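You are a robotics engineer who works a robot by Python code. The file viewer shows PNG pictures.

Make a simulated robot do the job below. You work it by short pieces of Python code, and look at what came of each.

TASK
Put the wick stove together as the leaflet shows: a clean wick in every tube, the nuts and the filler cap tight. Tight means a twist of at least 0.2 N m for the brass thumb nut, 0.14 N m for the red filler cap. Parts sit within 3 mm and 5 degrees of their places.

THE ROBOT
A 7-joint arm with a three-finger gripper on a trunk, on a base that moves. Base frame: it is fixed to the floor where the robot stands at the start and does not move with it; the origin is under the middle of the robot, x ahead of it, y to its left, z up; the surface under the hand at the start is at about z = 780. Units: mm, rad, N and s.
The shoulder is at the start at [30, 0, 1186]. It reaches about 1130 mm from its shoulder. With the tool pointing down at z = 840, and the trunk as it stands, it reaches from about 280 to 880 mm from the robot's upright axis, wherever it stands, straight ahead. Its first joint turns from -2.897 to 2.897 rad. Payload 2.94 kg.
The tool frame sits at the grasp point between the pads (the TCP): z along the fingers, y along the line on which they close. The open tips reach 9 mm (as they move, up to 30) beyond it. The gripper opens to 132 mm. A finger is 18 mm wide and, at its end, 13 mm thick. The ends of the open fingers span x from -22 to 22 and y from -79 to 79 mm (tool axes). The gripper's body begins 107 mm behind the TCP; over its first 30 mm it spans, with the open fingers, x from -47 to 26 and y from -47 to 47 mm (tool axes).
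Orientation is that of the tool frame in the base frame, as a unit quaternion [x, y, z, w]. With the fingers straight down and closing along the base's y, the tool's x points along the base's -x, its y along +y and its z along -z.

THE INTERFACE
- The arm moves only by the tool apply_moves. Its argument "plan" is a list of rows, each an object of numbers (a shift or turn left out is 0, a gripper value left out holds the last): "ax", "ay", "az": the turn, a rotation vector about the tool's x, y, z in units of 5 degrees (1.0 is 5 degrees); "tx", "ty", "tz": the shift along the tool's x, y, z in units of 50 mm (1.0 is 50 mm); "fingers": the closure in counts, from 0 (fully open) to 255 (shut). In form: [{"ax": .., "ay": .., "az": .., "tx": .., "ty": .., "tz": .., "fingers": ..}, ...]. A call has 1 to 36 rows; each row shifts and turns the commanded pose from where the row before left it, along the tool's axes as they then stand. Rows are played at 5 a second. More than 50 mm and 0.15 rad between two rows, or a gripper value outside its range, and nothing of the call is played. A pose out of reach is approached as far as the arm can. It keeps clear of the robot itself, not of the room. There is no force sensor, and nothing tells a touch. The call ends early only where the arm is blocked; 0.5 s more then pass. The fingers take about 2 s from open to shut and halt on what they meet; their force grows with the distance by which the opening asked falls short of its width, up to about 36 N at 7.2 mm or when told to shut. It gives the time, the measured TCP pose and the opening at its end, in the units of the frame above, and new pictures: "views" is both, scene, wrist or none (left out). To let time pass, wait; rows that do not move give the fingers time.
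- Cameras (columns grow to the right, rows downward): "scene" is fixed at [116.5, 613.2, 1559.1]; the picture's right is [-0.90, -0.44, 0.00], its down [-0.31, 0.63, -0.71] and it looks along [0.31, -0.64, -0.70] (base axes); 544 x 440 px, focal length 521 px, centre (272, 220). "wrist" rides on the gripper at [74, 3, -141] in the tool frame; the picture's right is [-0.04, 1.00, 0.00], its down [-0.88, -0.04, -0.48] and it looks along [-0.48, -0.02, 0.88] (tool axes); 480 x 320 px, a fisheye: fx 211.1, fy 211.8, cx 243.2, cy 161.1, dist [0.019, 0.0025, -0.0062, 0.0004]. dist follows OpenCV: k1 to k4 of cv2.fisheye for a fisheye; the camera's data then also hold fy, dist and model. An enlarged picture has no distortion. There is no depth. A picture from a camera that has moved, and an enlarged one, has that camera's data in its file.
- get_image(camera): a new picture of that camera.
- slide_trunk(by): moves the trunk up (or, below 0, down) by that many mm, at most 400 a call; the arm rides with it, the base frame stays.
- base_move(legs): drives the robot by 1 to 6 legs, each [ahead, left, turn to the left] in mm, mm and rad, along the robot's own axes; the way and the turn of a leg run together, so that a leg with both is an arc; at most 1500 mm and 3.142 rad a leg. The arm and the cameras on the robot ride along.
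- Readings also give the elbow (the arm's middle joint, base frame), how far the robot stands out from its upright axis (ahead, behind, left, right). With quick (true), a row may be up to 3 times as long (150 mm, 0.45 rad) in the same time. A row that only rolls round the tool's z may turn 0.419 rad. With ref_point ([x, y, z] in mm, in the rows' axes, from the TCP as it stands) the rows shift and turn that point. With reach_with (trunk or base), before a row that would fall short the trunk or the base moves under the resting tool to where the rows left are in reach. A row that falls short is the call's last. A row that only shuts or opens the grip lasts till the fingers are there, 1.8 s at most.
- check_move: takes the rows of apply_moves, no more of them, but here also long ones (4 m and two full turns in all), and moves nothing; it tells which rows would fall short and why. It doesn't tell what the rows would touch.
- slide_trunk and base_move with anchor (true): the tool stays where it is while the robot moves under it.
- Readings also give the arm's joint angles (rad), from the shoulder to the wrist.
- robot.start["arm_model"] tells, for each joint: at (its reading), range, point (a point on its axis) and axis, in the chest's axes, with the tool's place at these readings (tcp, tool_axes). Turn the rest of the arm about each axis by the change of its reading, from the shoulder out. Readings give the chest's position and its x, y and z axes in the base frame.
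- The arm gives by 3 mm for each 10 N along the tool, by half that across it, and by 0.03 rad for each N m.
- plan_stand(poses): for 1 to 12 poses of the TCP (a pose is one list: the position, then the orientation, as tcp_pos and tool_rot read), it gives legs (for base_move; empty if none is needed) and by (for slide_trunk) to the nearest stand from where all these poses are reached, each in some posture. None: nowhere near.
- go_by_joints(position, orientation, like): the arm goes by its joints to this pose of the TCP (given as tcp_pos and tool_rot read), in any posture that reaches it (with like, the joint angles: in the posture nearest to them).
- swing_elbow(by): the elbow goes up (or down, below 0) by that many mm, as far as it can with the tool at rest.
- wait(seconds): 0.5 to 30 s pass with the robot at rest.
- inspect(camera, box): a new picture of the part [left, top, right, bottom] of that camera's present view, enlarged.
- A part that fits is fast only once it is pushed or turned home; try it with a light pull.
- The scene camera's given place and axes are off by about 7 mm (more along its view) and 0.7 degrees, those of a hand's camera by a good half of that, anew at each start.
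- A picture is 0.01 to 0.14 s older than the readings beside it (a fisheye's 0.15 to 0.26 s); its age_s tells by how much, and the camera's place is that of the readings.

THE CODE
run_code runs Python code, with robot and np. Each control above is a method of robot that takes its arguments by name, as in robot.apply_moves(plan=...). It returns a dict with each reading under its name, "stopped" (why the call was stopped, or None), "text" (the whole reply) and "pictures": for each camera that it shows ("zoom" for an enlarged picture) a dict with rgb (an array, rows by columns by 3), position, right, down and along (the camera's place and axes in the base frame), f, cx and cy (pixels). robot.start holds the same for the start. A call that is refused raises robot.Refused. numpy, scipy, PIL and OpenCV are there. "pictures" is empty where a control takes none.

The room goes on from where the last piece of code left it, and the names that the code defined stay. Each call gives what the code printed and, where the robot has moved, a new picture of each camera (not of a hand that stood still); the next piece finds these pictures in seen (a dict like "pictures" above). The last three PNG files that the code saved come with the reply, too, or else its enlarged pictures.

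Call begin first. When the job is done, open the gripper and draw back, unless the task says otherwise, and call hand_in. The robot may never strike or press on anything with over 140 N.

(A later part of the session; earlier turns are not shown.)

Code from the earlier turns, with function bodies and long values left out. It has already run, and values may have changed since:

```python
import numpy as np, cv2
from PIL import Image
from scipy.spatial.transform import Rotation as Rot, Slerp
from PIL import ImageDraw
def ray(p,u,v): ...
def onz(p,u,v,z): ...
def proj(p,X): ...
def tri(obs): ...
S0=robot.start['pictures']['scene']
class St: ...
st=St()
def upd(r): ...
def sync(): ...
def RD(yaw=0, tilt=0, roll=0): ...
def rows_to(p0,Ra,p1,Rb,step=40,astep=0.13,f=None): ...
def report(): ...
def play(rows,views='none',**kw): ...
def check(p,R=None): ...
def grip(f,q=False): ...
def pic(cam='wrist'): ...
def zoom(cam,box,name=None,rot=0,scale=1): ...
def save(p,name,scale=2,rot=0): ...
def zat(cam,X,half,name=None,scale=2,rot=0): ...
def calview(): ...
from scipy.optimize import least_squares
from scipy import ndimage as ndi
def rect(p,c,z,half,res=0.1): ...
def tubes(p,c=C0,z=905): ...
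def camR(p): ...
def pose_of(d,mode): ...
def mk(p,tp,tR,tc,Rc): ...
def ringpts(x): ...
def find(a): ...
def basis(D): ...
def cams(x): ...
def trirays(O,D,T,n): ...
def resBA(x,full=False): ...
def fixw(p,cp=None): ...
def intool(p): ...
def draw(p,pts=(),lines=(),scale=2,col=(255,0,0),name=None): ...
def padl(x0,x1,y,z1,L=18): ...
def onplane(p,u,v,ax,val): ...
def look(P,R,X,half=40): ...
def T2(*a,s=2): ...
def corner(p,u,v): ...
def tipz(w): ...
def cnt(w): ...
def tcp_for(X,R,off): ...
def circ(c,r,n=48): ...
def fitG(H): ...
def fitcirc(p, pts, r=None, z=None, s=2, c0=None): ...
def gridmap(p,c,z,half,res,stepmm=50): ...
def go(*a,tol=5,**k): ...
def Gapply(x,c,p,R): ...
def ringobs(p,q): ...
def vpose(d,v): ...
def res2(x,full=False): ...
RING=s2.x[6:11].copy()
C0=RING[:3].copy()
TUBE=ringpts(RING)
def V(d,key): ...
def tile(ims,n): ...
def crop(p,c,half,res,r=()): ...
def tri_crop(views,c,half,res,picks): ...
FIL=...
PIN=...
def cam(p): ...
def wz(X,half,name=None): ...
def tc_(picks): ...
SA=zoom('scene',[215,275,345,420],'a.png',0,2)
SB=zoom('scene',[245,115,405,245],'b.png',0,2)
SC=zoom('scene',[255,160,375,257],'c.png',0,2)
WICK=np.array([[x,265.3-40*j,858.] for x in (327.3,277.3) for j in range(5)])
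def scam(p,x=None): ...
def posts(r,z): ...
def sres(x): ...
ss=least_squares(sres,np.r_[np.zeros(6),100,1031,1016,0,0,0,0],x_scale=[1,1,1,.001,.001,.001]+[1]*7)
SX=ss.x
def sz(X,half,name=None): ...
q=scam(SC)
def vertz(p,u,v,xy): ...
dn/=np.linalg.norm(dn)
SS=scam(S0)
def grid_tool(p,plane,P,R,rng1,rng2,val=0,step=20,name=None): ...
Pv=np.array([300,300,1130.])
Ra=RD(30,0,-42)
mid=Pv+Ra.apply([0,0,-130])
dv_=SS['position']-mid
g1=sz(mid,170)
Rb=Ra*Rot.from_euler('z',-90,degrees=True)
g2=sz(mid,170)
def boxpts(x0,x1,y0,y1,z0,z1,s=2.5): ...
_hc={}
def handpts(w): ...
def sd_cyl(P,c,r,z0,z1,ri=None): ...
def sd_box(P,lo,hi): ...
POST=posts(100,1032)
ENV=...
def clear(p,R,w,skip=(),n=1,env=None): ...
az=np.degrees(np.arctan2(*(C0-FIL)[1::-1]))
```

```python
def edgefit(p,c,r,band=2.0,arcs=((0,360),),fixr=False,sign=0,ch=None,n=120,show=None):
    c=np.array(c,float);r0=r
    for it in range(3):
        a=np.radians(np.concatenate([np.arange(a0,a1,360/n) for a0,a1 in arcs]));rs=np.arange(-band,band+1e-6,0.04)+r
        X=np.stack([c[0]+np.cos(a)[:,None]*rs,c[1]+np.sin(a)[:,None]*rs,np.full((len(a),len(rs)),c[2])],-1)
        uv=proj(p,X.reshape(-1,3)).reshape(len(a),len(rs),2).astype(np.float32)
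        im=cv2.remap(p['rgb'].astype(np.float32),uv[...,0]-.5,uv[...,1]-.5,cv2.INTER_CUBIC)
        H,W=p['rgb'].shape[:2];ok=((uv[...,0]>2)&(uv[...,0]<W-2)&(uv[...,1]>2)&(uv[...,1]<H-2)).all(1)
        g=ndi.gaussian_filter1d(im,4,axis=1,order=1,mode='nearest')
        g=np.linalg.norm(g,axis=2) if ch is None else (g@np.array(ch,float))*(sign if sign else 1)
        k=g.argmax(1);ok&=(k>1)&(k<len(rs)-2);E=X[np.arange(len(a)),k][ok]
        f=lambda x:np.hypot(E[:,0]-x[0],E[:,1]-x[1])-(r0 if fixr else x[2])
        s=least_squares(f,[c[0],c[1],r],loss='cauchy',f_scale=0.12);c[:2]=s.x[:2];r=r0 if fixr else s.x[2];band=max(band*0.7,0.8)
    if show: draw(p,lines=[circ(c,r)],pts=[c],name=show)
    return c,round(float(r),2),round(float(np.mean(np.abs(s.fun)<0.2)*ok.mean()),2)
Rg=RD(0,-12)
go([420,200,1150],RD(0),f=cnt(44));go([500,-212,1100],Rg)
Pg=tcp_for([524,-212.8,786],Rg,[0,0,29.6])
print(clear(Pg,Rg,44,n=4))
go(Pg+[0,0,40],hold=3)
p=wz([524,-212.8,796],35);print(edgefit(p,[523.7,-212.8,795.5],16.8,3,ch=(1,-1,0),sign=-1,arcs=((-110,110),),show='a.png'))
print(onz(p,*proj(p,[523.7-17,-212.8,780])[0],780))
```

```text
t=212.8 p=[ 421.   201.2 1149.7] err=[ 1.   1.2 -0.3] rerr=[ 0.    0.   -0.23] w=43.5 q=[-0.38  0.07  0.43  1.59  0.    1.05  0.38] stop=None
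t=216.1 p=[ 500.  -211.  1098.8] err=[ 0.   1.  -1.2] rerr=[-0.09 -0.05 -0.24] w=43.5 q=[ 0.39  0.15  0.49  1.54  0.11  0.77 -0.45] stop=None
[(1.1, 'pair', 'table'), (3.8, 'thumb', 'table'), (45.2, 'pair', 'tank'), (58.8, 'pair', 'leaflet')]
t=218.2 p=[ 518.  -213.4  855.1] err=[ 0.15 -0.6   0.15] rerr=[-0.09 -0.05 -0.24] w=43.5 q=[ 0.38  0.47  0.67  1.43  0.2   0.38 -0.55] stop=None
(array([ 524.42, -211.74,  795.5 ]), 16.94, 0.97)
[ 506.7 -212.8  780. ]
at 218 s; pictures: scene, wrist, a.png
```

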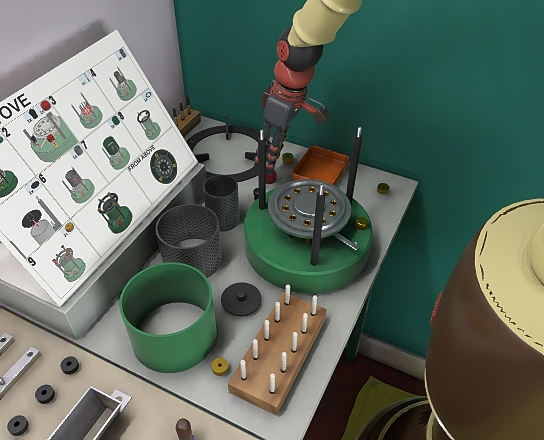

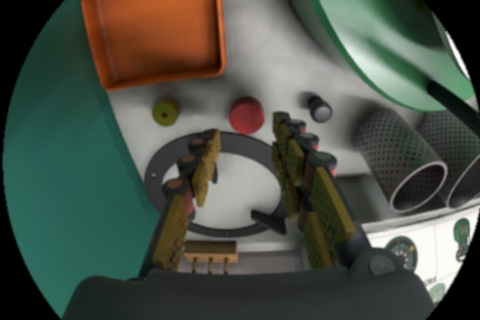

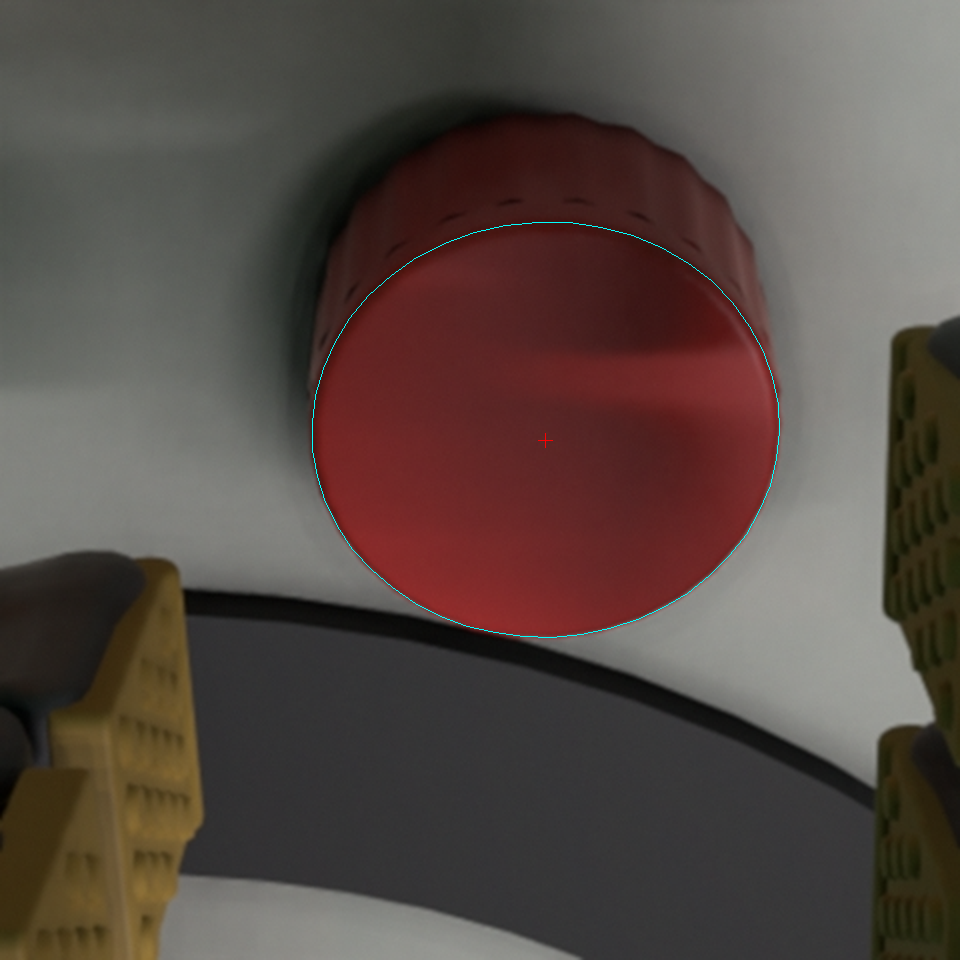

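```python
capP=np.array([524.4,-211.7,795.5])
Pg=tcp_for([525.3,-211.9,786.2],Rg,[0,0,29.6])
go(Pg+[0,0,15],step=15);go(Pg,step=5,hold=1)
grip(cnt(29));upd(robot.wait(seconds=0.5))
p=wz(capP,35);r1_=edgefit(p,capP,16.9,2,ch=(1,-1,0),sign=-1,arcs=((-60,60),),fixr=True);print(r1_)
go(Pg+[0,0,40],step=10,hold=3)
p=wz(capP+[0,0,40],35);r2_=edgefit(p,capP+[0,0,40],16.9,2,ch=(1,-1,0),sign=-1,arcs=((-60,60),),fixr=True,show='a.png');print(r2_)
capT=st.cR.inv().apply(r2_[0]-st.cp);print(capT)
s_=sz(capP+[0,0,35],45);draw(s_,lines=[circ(r2_[0],16.9),circ(r2_[0]-[0,0,15.5],16.9)],name='b.png')
```

```text
t=219.1 p=[ 518.5 -209.8  828.9] err=[-0.65  2.1  -1.25] rerr=[-0.09 -0.05 -0.24] w=43.5 q=[ 0.37  0.51  0.69  1.41  0.22  0.35 -0.56] stop=None
t=219.9 p=[ 520.2 -210.4  814. ] err=[ 1.05  1.5  -1.15] rerr=[-0.09 -0.05 -0.24] w=43.5 q=[ 0.37  0.54  0.69  1.39  0.23  0.33 -0.58] stop=None
t=221.3 p=[ 517.4 -211.1  814.2] err=[-1.75  0.8  -0.95] rerr=[ 0.02  0.07 -0.23] w=33.3 q=[ 0.37  0.54  0.69  1.39  0.23  0.33 -0.58] stop=None
(array([ 526.34, -211.91,  795.5 ]), 16.9, 1.0)
t=223.3 p=[ 519.9 -211.7  854.5] err=[ 0.75  0.2  -0.65] rerr=[ 0.02  0.07 -0.23] w=33.3 q=[ 0.37  0.47  0.67  1.43  0.2   0.38 -0.55] stop=None
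(array([ 526.32, -211.77,  835.5 ]), 16.9, 1.0)
[-2.93  0.13 20.72]
at 223 s; pictures: scene, wrist, a.png, b.png
```

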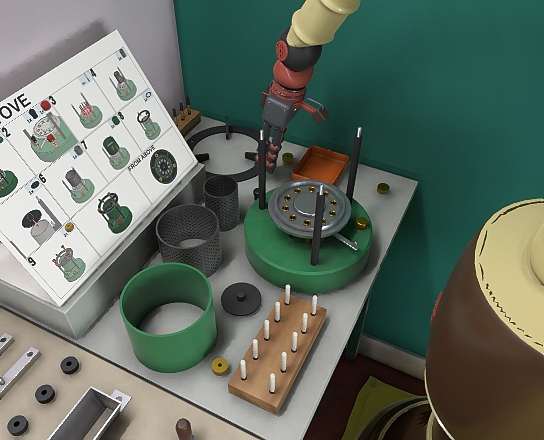

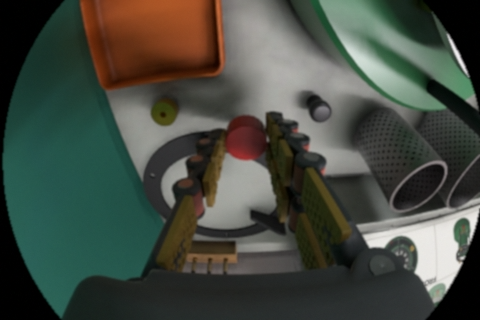

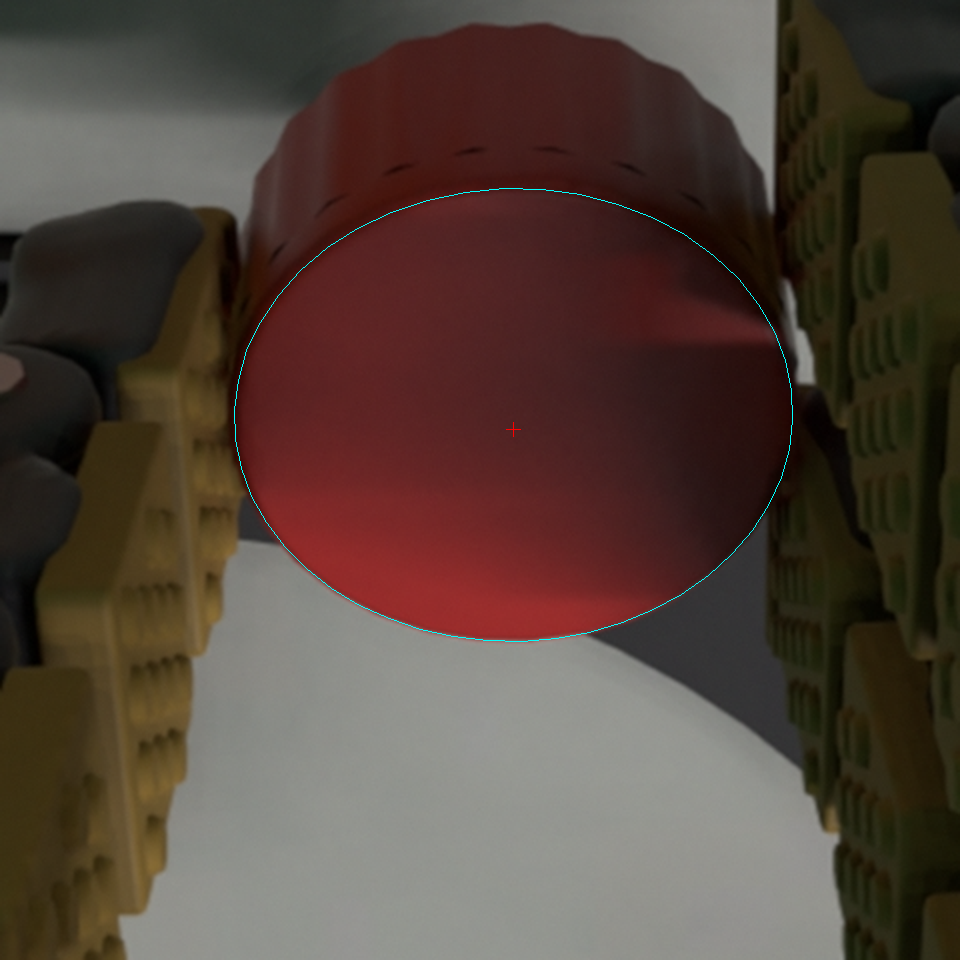

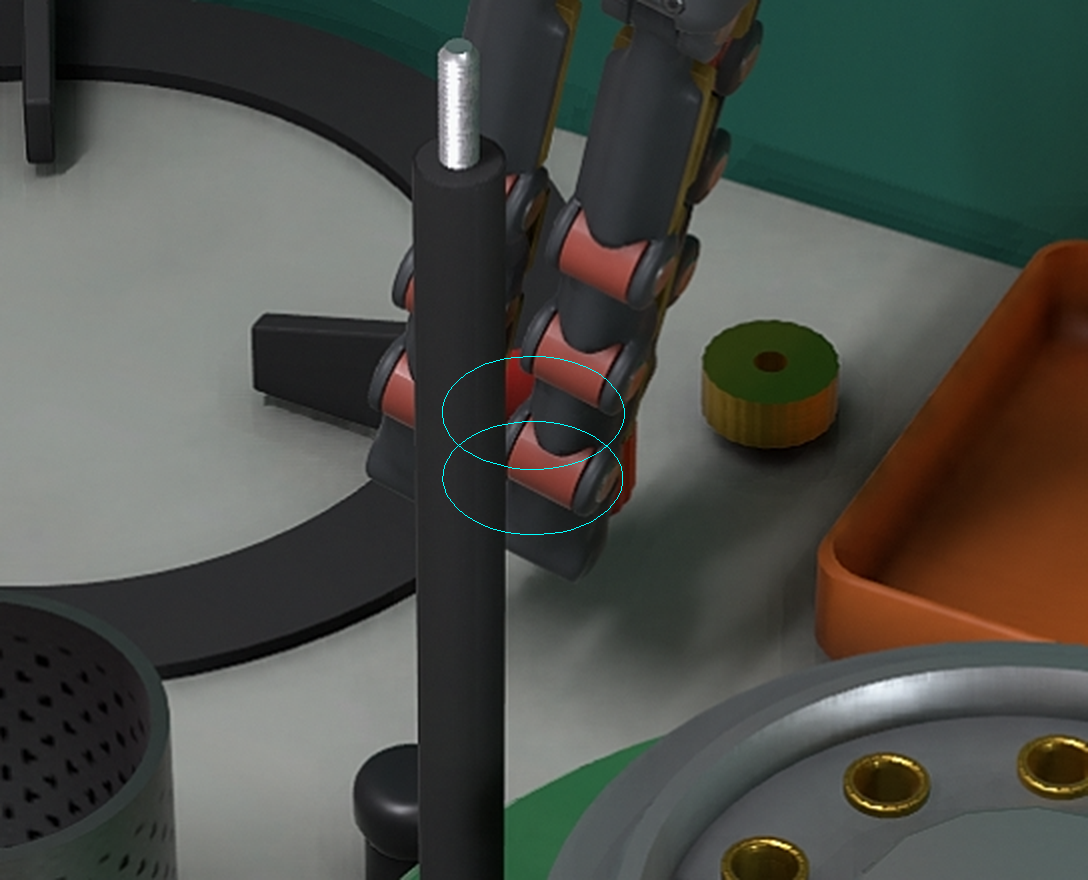

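```python
def RC(yaw): return RD(yaw,-12)
def cap_pose(X,yaw): return tcp_for(X,RC(yaw),capT),RC(yaw)
go([st.cp[0],st.cp[1],1090])
p_,R_=cap_pose([FIL[0],FIL[1],1075],58);go(p_,R_)
for z in (1000,950,920,900,880,866): print(z,clear(*cap_pose([FIL[0],FIL[1],z],58),34,n=2), clear(*cap_pose([FIL[0],FIL[1],z],40),34,n=2))
go(*cap_pose([FIL[0],FIL[1],1075],42))
go(*cap_pose([FIL[0],FIL[1],950],42),step=25)
go(*cap_pose([FIL[0],FIL[1],910],42),step=15,hold=3)
p=wz([FIL[0],FIL[1],880],45)
rf=edgefit(p,FIL,11.0,2.5,ch=(1,0,-1),sign=-1);print(rf)
draw(p,lines=[circ(FIL,12),circ([*FIL[:2],910],16.9),circ([*C0[:2],892.5],78.2,200)],name='a.png')
s_=sz([FIL[0],FIL[1],880],45);draw(s_,lines=[circ(FIL,12),circ([*FIL[:2],910],16.9),circ([*FIL[:2],894.5],16.9)],name='b.png')
```

```text
t=225.0 p=[ 519.1 -213.2 1090. ] err=[-0.05 -1.3   0.  ] rerr=[ 0.02  0.07 -0.23] w=33.3 q=[ 0.37  0.2   0.49  1.49  0.11  0.77 -0.44] stop=None
t=227.7 p=[ 264.2 -107.8 1094.1] err=[-0.77 -0.55 -0.55] rerr=[-0.03  0.18 -0.27] w=33.3 q=[ 0.46 -0.36  0.61  2.06  0.28  0.83 -1.65] stop=None
1000 [(17.0, 'thumb', 'post2'), (70.8, 'pair', 'post2')] [(19.5, 'thumb', 'post2'), (72.4, 'pair', 'post2')]
950 [(16.8, 'thumb', 'post2'), (44.8, 'thumb', 'wall')] [(18.4, 'thumb', 'post2'), (48.2, 'thumb', 'wall')]
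920 [(14.0, 'thumb', 'post2'), (18.3, 'thumb', 'wall')] [(18.4, 'thumb', 'post2'), (22.9, 'body', 'post2')]
900 [(2.9, 'thumb', 'plate'), (10.7, 'body', 'post2')] [(11.9, 'pair', 'plate'), (11.9, 'thumb', 'plate')]
880 [(5.4, 'thumb', 'plate'), (6.9, 'body', 'post2')] [(10.7, 'body', 'post2'), (13.2, 'pair', 'plate')]
866 [(5.5, 'thumb', 'plate'), (6.8, 'body', 'post2')] [(8.5, 'pair', 'tank'), (9.3, 'thumb', 'tank')]
t=228.7 p=[ 261.5 -105.2 1095.9] err=[-1.92  0.8   1.25] rerr=[ 0.11  0.24 -0.15] w=33.3 q=[ 0.45 -0.4   0.6   2.1   0.28  0.77 -1.37] stop=None
t=230.1 p=[ 263.  -106.   969.3] err=[-0.42 -0.   -0.35] rerr=[0.03 0.08 0.09] w=33.3 q=[ 0.44 -0.26  0.83  2.07  0.44  0.47 -1.56] stop=None
t=232.0 p=[ 263.1 -106.7  930.5] err=[-0.32 -0.7   0.85] rerr=[-0.01  0.18  0.1 ] w=33.3 q=[ 0.45 -0.22  0.92  2.02  0.52  0.4  -1.66] stop=None
(array([ 269.95, -100.86,  858.97]), 11.17, 0.55)
at 232 s; pictures: scene, wrist, a.png, b.png
```

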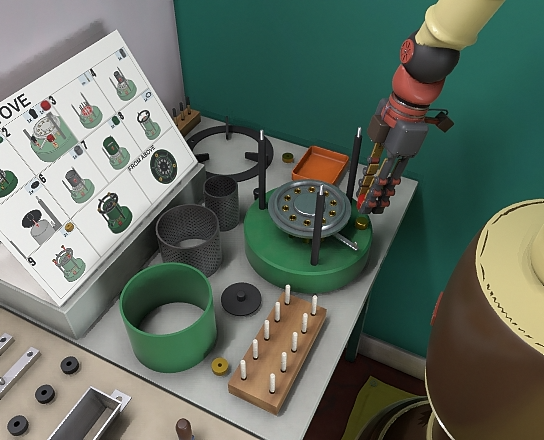

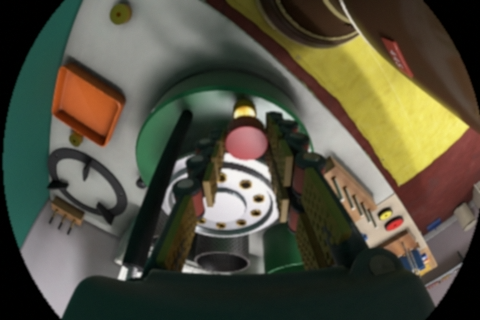

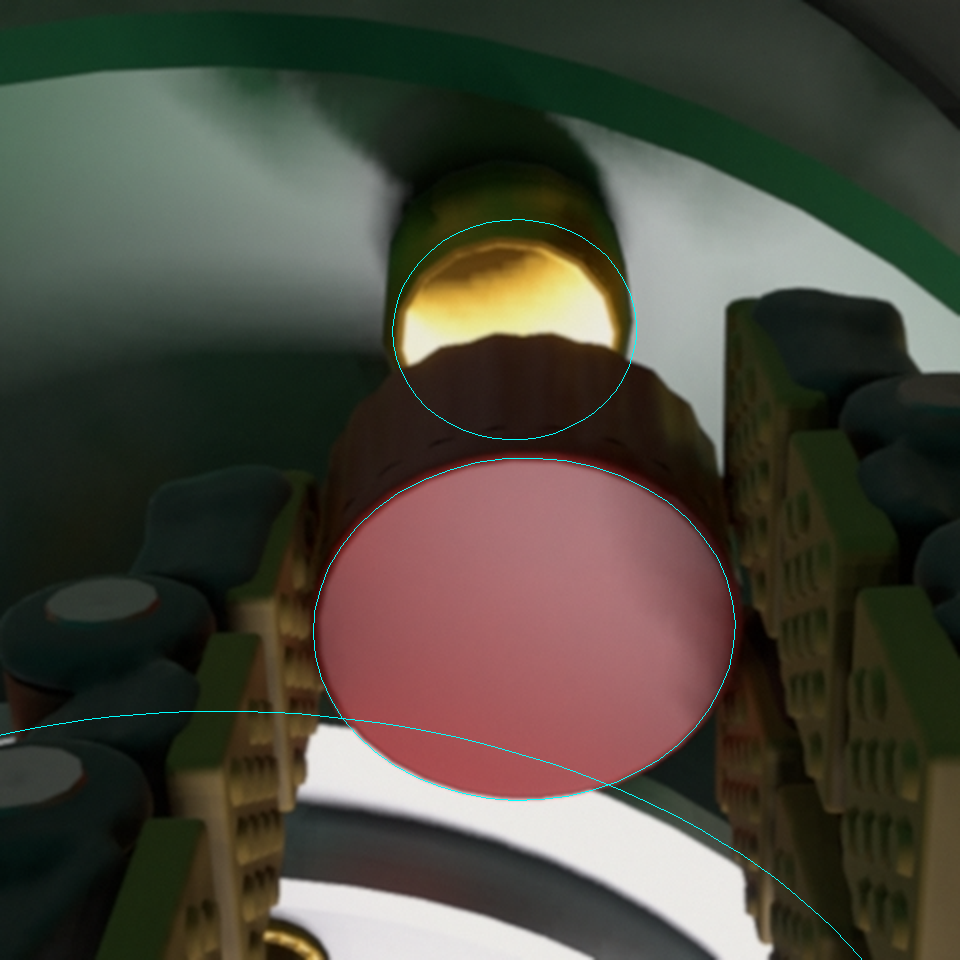

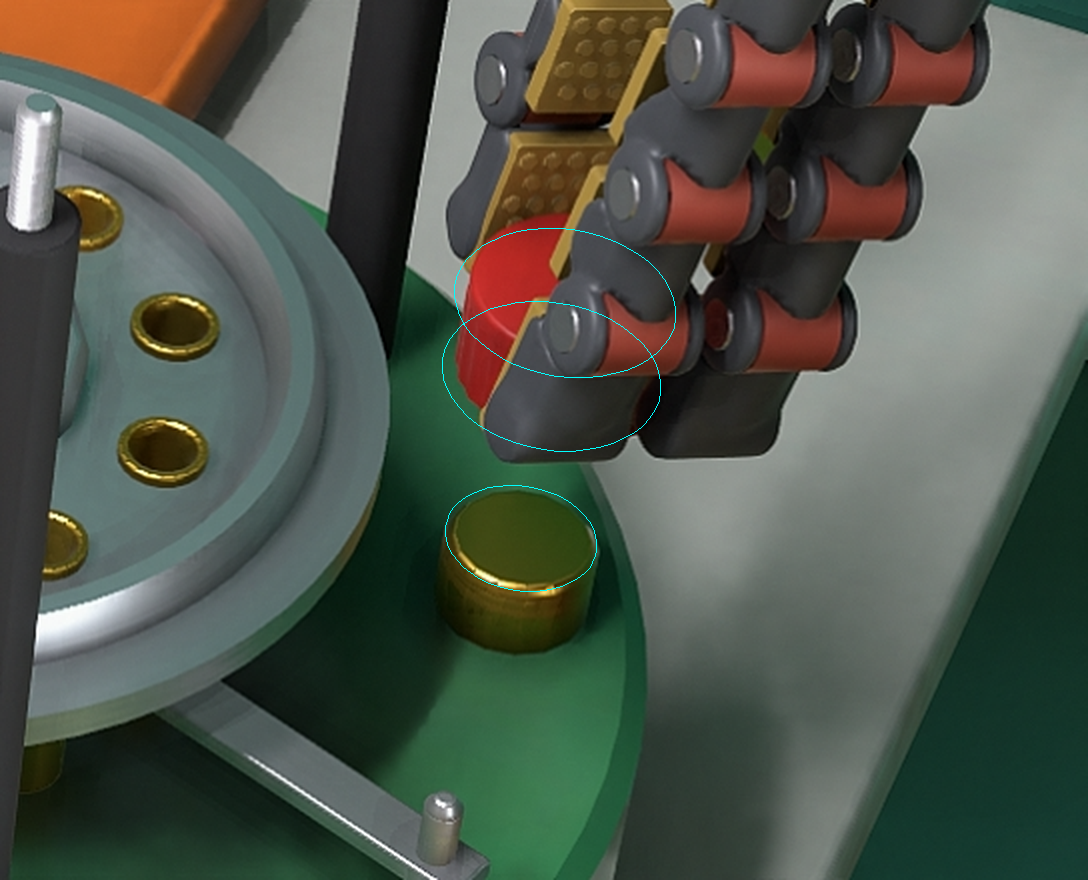

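```python
def shifted(p,d):
    q=dict(p);q['position']=p['position']+np.array(d);return q
w_=wz([FIL[0]+10,FIL[1],880],90)
rp=edgefit(w_,[*C0[:2],892.3],78.2,2.5,arcs=((190,225),),fixr=True);print('plate',rp)
o=tubes(w_,C0,C0[2]);print([np.round(a[0]-TUBE[np.argmin(np.linalg.norm(TUBE-a[0],axis=1))],2) for a in o])
rs_=edgefit(s_,[FIL[0]-1,FIL[1]-2,909.5],16.9,2.5,ch=(1,-1,0),sign=-1,arcs=((-95,-5),),fixr=True,show='a.png');print(rs_)
rw_=edgefit(p,[FIL[0],FIL[1],910],16.9,1.5,fixr=True,arcs=((-20,110),));print(rw_)
for d in ([0,0,0],[-1.2,-0.3,0],[-0.6,0,0.8],[0,0,-1]):
    print(d,tri([(s_,*proj(s_,rs_[0])[0]),(shifted(p,d),*proj(p,rw_[0])[0])]))
```

```text
plate (array([363.65, -57.51, 892.3 ]), 78.2, 0.58)
[]
(array([ 267.57, -105.99,  909.5 ]), 16.9, 0.7)
(array([ 268.4 , -100.89,  910.  ]), 16.9, 0.91)
[0, 0, 0] (array([ 266.81, -102.29,  912.87]), [0.03, 0.03])
[-1.2, -0.3, 0] (array([ 266.39, -102.39,  912.49]), [0.48, 0.48])
[-0.6, 0, 0.8] (array([ 266.65, -102.  ,  913.08]), [0.08, 0.08])
[0, 0, -1] (array([ 266.7 , -102.59,  912.49]), [0.17, 0.17])
at 232 s; pictures: a.png
```

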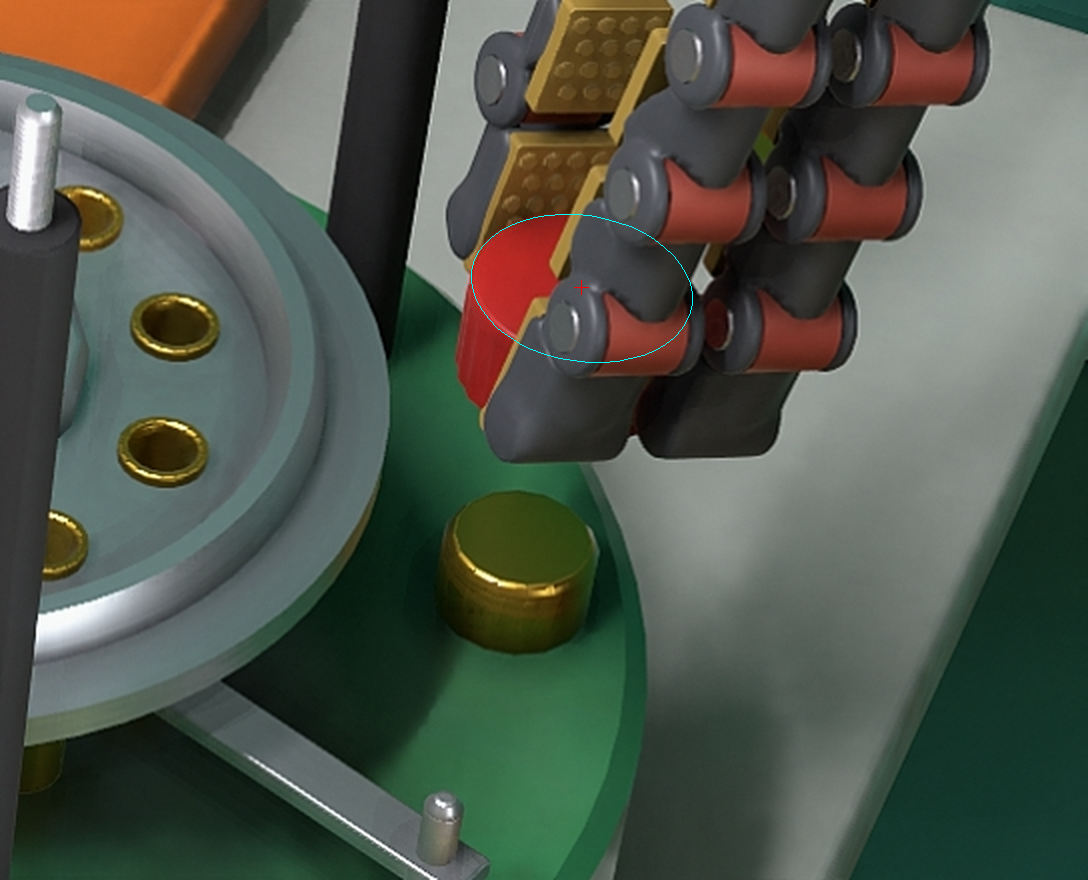

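```python
capT=st.cR.inv().apply(np.array([266.7,-102.2,912.9])-st.cp);print(capT)
def tmatch(A,B,uv,h=22,search=45,uvB=None):
    a=cv2.cvtColor(A['rgb'],cv2.COLOR_RGB2GRAY).astype(np.float32);b=cv2.cvtColor(B['rgb'],cv2.COLOR_RGB2GRAY).astype(np.float32)
    u,v=int(round(uv[0])),int(round(uv[1]));T=a[v-h:v+h,u-h:u+h]
    ub,vb=(u,v) if uvB is None else (int(round(uvB[0])),int(round(uvB[1])))
    x0=max(0,ub-h-search);y0=max(0,vb-h-search);M=cv2.matchTemplate(b[y0:vb+h+search,x0:ub+h+search],T,cv2.TM_CCOEFF_NORMED)
    j,i=np.unravel_index(M.argmax(),M.shape)
    sp=lambda l,c,r:0.5*(l-r)/(l-2*c+r)
    di=sp(*M[j,i-1:i+2]) if 0<i<M.shape[1]-1 else 0;dj=sp(*M[j-1:j+2,i]) if 0<j<M.shape[0]-1 else 0
    return np.array([x0+i+di+h-u,y0+j+dj+h-v]),float(M.max())
def shift3(A,B,X,h=22,d0=(0,0,0),search=30):
    # displacement of a feature at X between two pictures of a fixed camera: (sideways, dz)
    X=np.array(X,float);uv=proj(A,X)[0];d,sc=tmatch(A,B,uv,h,search,proj(B,X+d0)[0]);d=d+uv-proj(B,X)[0]
    v=X-B['position'];side=np.cross(v,[0,0,1]);side/=np.linalg.norm(side)
    J=np.stack([proj(B,X+side)[0]-proj(B,X)[0],proj(B,X+[0,0,1])[0]-proj(B,X)[0]],1)
    return np.linalg.solve(J,d),round(sc,2)
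go(*cap_pose([FIL[0],FIL[1],892],42),step=10)
go(*cap_pose([FIL[0],FIL[1],881],58),step=5,astep=0.06,hold=3)
XS=[FIL[0],FIL[1],875]
sA=sz(XS,45);pA_=st.cp.copy();kn=st.cp+st.cR.apply([-13,34,-4])
draw(sA,lines=[circ([*FIL[:2],881],16.7),circ([*FIL[:2],863],16.7)],pts=[kn],name='a.png')
p=wz([FIL[0],FIL[1],870],45);draw(p,lines=[circ([*FIL[:2],845.4],12.5),circ([*FIL[:2],881],16.7),circ([*FIL[:2],863],16.7)],name='b.png')
```

```text
[-1.39  0.62 17.42]
t=233.1 p=[ 265.8 -103.7  908.1] err=[ 0.42  1.19 -0.65] rerr=[-0.01  0.18  0.1 ] w=33.3 q=[ 0.44 -0.2   0.98  1.98  0.57  0.36 -1.7 ] stop=None
t=235.0 p=[ 266.6 -105.6  897.6] err=[ 0.05  0.05 -0.15] rerr=[-0.13  0.15 -0.43] w=33.3 q=[ 0.45 -0.19  1.04  1.9   0.52  0.42 -1.94] stop=None
at 235 s; pictures: scene, wrist, a.png, b.png
```

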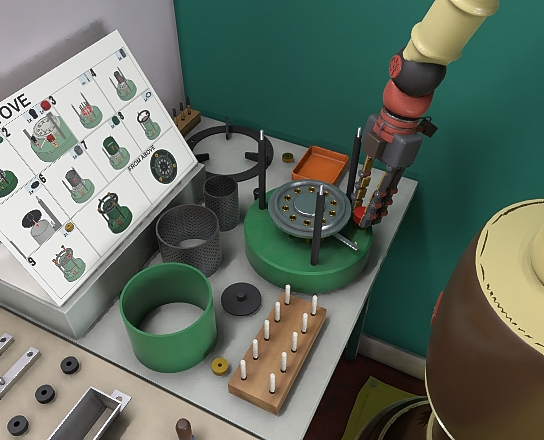

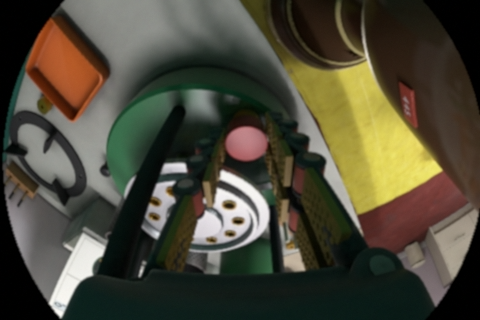

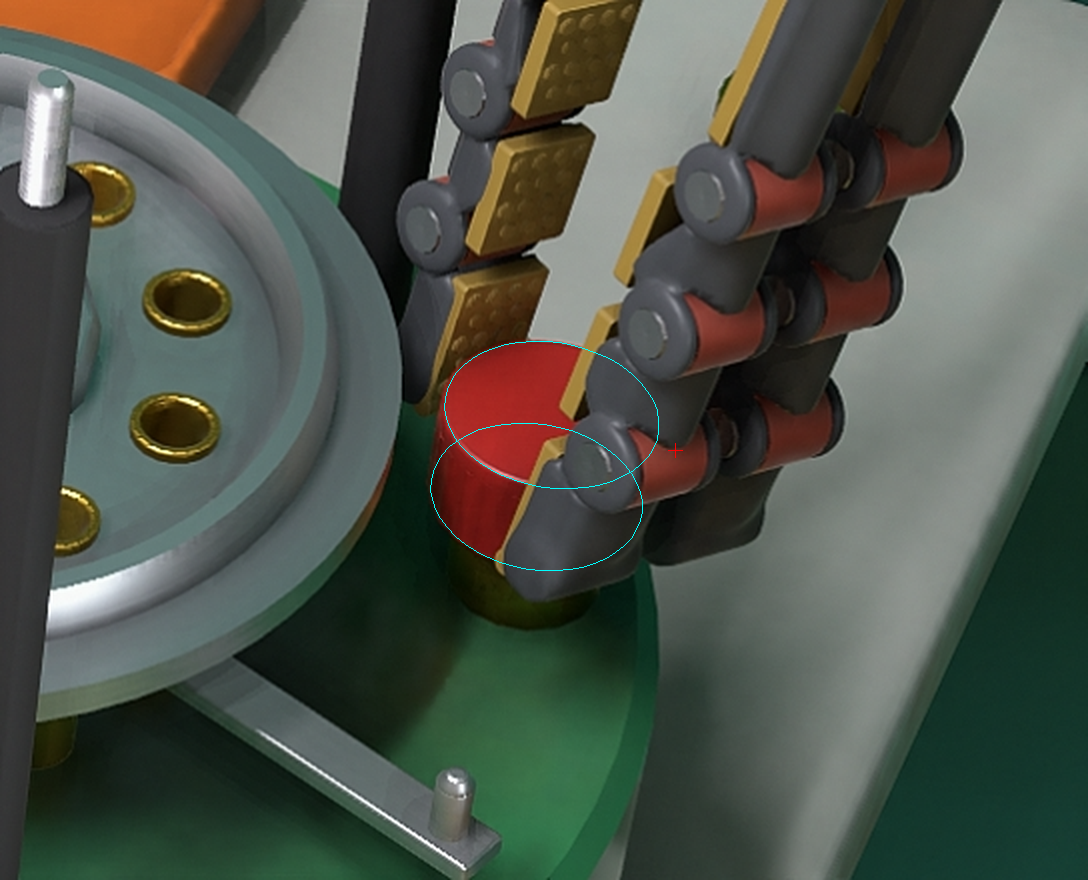

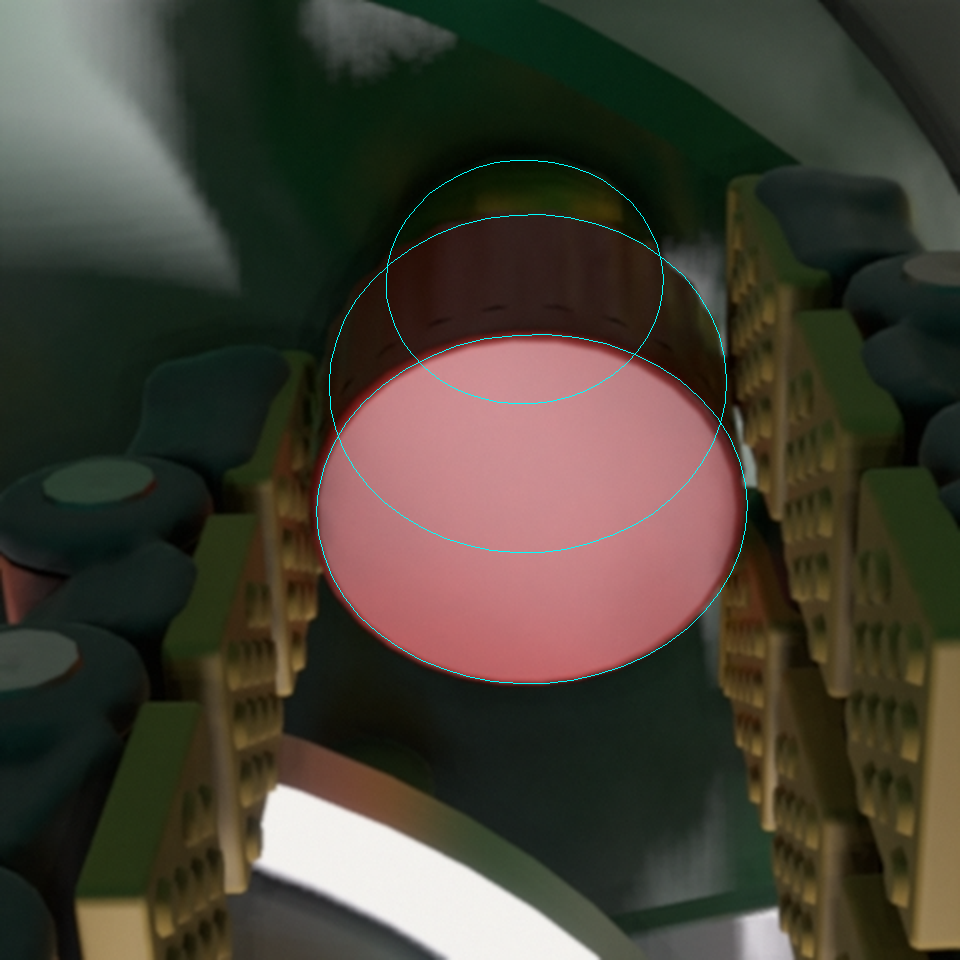

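```python
knA=st.cp+st.cR.apply([-24,29,-30])
for z in np.arange(879,861,-1.5):
    go(*cap_pose([FIL[0],FIL[1],z],58),hold=1,q=True)
    s_=sz(XS,45);d,sc=shift3(sA,s_,knA,d0=st.cp-pA_)
    rc=edgefit(s_,[FIL[0],FIL[1],881+d[1]],16.7,2,ch=(1,-1,0),sign=-1,arcs=((-90,-30),),fixr=True)
    lag=d[1]-(st.cp-pA_)[2];print(z,d,sc,'lag',round(lag,2),'read',(st.p-st.cp),rc)
    if lag>1.3: break
draw(s_,lines=[circ([*FIL[:2],881+d[1]],16.7)],name='a.png');p=wz([FIL[0],FIL[1],860],45,'b.png')
```

```text
879.0 [-0.79 -2.07] 0.97 lag -0.07 read [ 0.85 -0.15  0.05] (array([ 269.79, -100.92,  878.93]), 16.7, 1.0)
877.5 [-0.42 -3.9 ] 0.97 lag -0.4 read [-0.45  0.95 -0.55] (array([ 269.41, -100.92,  877.1 ]), 16.7, 1.0)
876.0 [-0.11 -6.07] 0.98 lag -1.07 read [ 0.05  2.25 -0.45] (array([ 269.06, -100.97,  874.93]), 16.7, 1.0)
874.5 [ 0.08 -7.23] 0.98 lag -0.73 read [ 0.55  1.15 -0.65] (array([ 268.89, -100.93,  873.77]), 16.7, 1.0)
873.0 [-0.16 -8.92] 0.99 lag -0.92 read [ 1.55  1.45 -1.65] (array([ 269.06, -101.02,  872.08]), 16.7, 0.95)
871.5 [-0.13 -9.99] 0.97 lag -0.49 read [-0.35  1.15 -1.65] (array([ 269.02, -100.97,  871.01]), 16.7, 0.95)
870.0 [  0.27 -11.88] 0.98 lag -0.88 read [ 0.25  1.05 -1.05] (array([ 268.66, -101.07,  869.12]), 16.7, 0.95)
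868.5 [  0.41 -14.05] 0.95 lag -1.55 read [-0.85  0.45 -2.05] (array([ 268.4 , -101.16,  866.95]), 16.7, 0.95)
867.0 [  0.39 -14.09] 0.96 lag -0.09 read [-0.85  0.45 -0.55] (array([ 268.42, -101.21,  866.91]), 16.7, 0.95)
865.5 [  0.37 -13.97] 0.96 lag 1.53 read [-0.85  0.35  0.95] (array([ 268.38, -101.08,  867.03]), 16.7, 0.95)
at 240 s; pictures: scene, wrist, a.png, b.png
```

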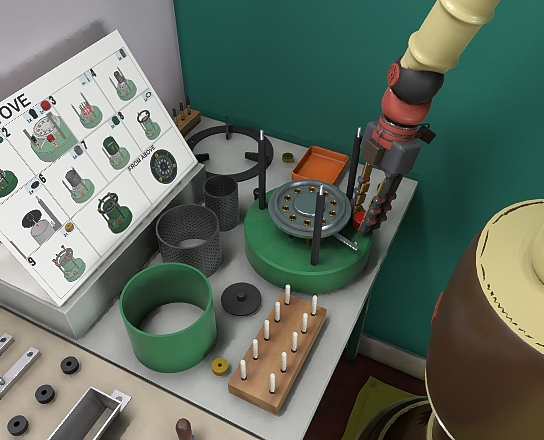

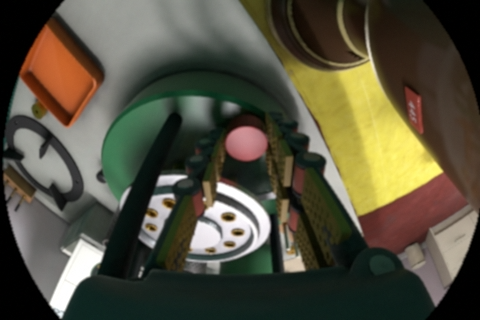

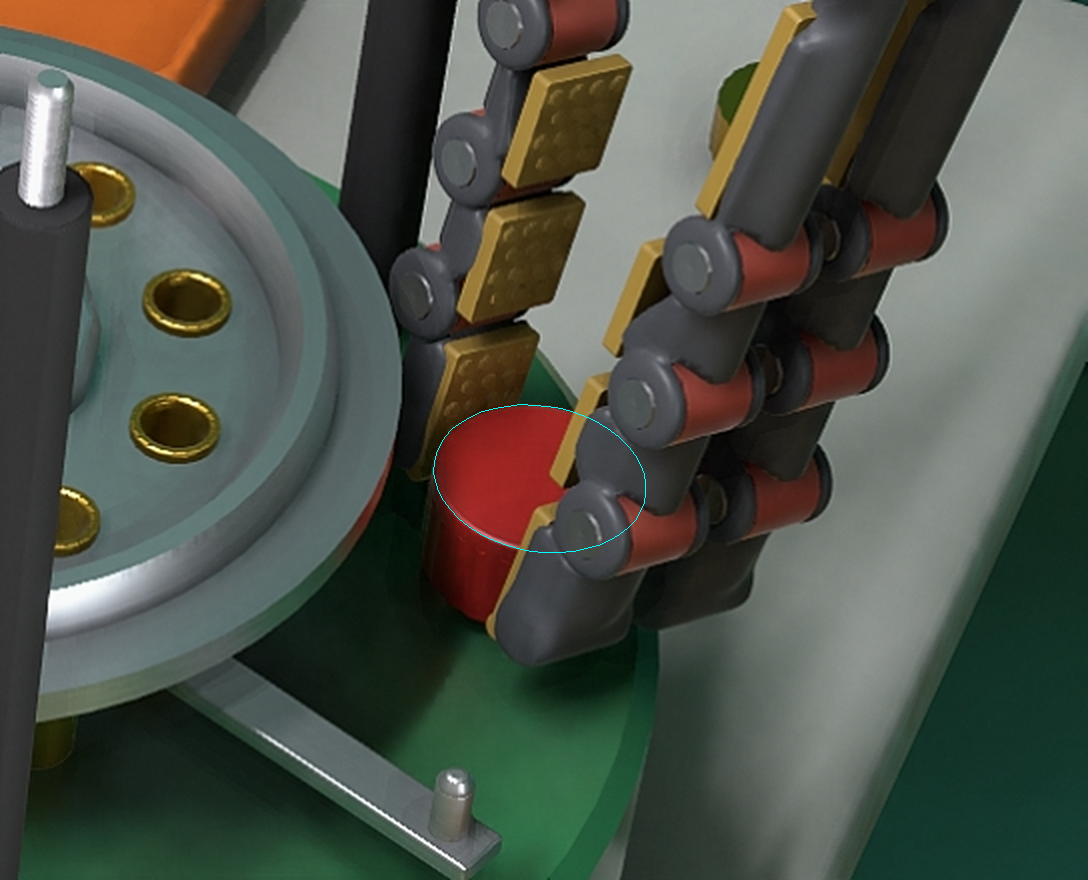

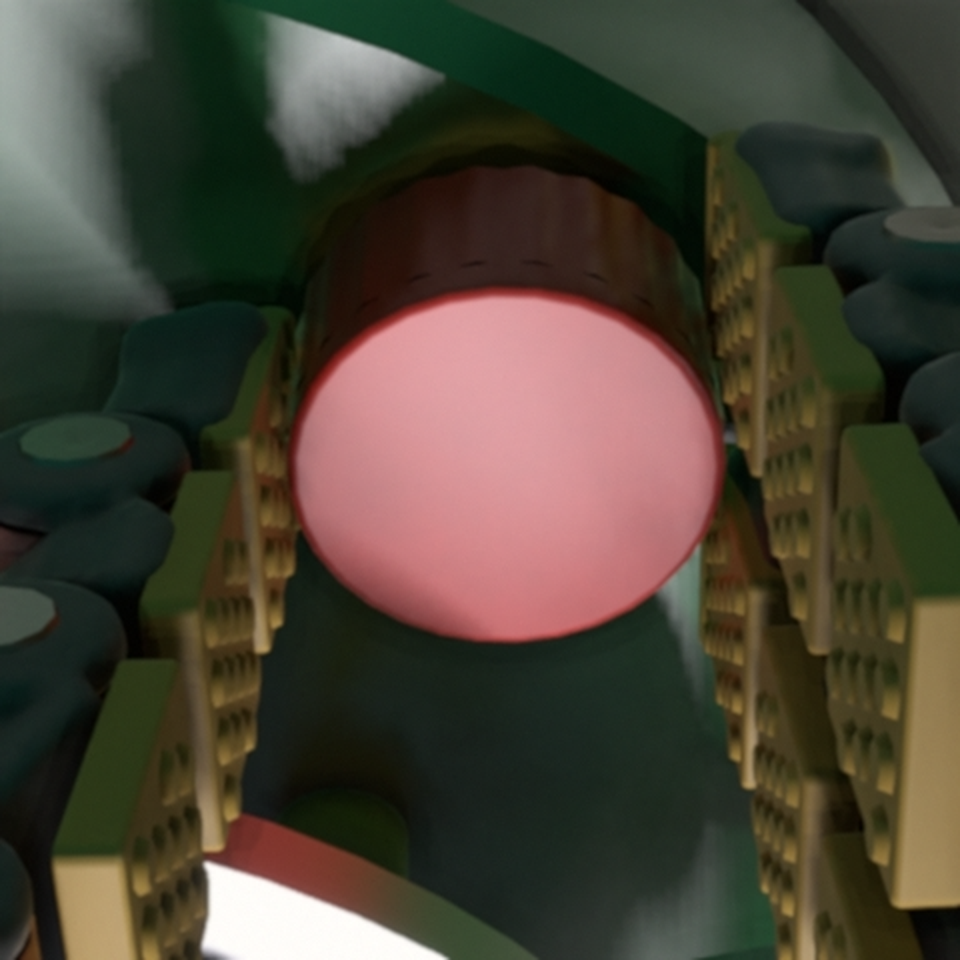

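```python
def path(poses,f=None,hold=0,q=True,tol=5,step=40,astep=0.13):
    rows=[];p0,Ra=st.cp,st.cR
    for p1,Rb in poses:
        rows+=rows_to(p0,Ra,p1,Rb,step,astep,f);p0,Ra=np.array(p1,float),Rb
    rows+=[{'tx':0}]*hold
    if f is not None: st.f=f
    r=play(rows);st.cp,st.cR=p0,Ra
    if not q: report()
    if np.linalg.norm(st.p-st.cp)>tol or np.degrees((st.R*st.cR.inv()).magnitude())>max(2,tol/2.5) or 'short' in r['text']:
        print(r['text']); raise RuntimeError('off target')
    return r
_play=play
def play(rows,views='none',**kw):
    for i in range(0,len(rows),36):
        r=_play(rows[i:i+36],views,**kw)
        if 'short' in r['text']: print(r['text']);sync();raise RuntimeError('short')
    return r
def cap_arc(y0,y1,z0,z1,d=6,**k):
    n=int(np.ceil(abs(y1-y0)/d));return path([cap_pose([FIL[0],FIL[1],z0+(z1-z0)*i/n],y0+(y1-y0)*i/n) for i in range(1,n+1)],**k)
sREF=s_
def stove_moved(s):
    o=[]
    for X in (PIN,TUBE[5],TUBE[6]):
        uv=proj(sREF,X)[0];d,sc=tmatch(sREF,s,uv,14,25);o.append(np.round(d*np.linalg.norm(X-s['position'])/s['f'],2).tolist()+[round(sc,2)])
    return o
def cap_top(s):
    # height of the cap's far top edge, taking it as centred
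    c,r,g=edgefit(s,[FIL[0],FIL[1],866],16.7,3.5,ch=(1,-1,0),sign=-1,arcs=((-90,-30),),fixr=True)
    return np.round(vertz(s,*proj(s,c)[0],FIL),2),g
print([clear(*cap_pose([FIL[0],FIL[1],866],y),39.5) for y in (58,56,40,20,12,10)])
cap_arc(58,10,865.5,866,d=4,hold=2,q=False)
s1=sz(XS,45,'a.png');print(stove_moved(s1))
go(*cap_pose([FIL[0],FIL[1],868],10),q=True)
grip(cnt(39))
cap_arc(10,57,868,868,d=7,hold=2,q=False)
s1=sz(XS,45,'b.png');print(stove_moved(s1),cap_top(s1),cap_top(sREF))
p=wz([FIL[0],FIL[1],860],45,'c.png')
```

```text
[(3.2, 'thumb', 'plate'), (4.5, 'thumb', 'plate'), (5.3, 'pair', 'tank'), (4.3, 'pair', 'tank'), (3.6, 'pair', 'plate'), (2.8, 'pair', 'plate')]
t=243.3 p=[ 264.6 -102.2  882.1] err=[ 0.74  0.38 -0.65] rerr=[0.07 0.37 0.05] w=33.3 q=[ 0.37 -0.15  0.97  2.05  0.83  0.14 -1.36] stop=None
[[0.0, 0.0, 1.0], [0.0, 0.0, 1.0], [0.0, -0.0, 1.0]]
t=244.5 p=[ 264.3 -102.1  882.9] err=[ 0.44  0.48 -1.85] rerr=[-0.06  0.47  0.04] w=38.2 q=[ 0.37 -0.14  0.96  2.05  0.83  0.14 -1.35] stop=None
t=246.6 p=[ 266.9 -106.4  884. ] err=[ 0.43 -0.79 -0.75] rerr=[ 0.14  0.07 -0.3 ] w=38.2 q=[ 0.45 -0.16  1.05  1.89  0.58  0.4  -1.98] stop=None
[[-0.0, -0.0, 1.0], [0.0, 0.0, 1.0], [0.0, -0.0, 1.0]] (array([ 268.47, -101.14,  866.72]), 1.0) (array([ 268.4 , -101.15,  866.97]), 0.95)
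at 247 s; pictures: scene, wrist, a.png, b.png, c.png
```

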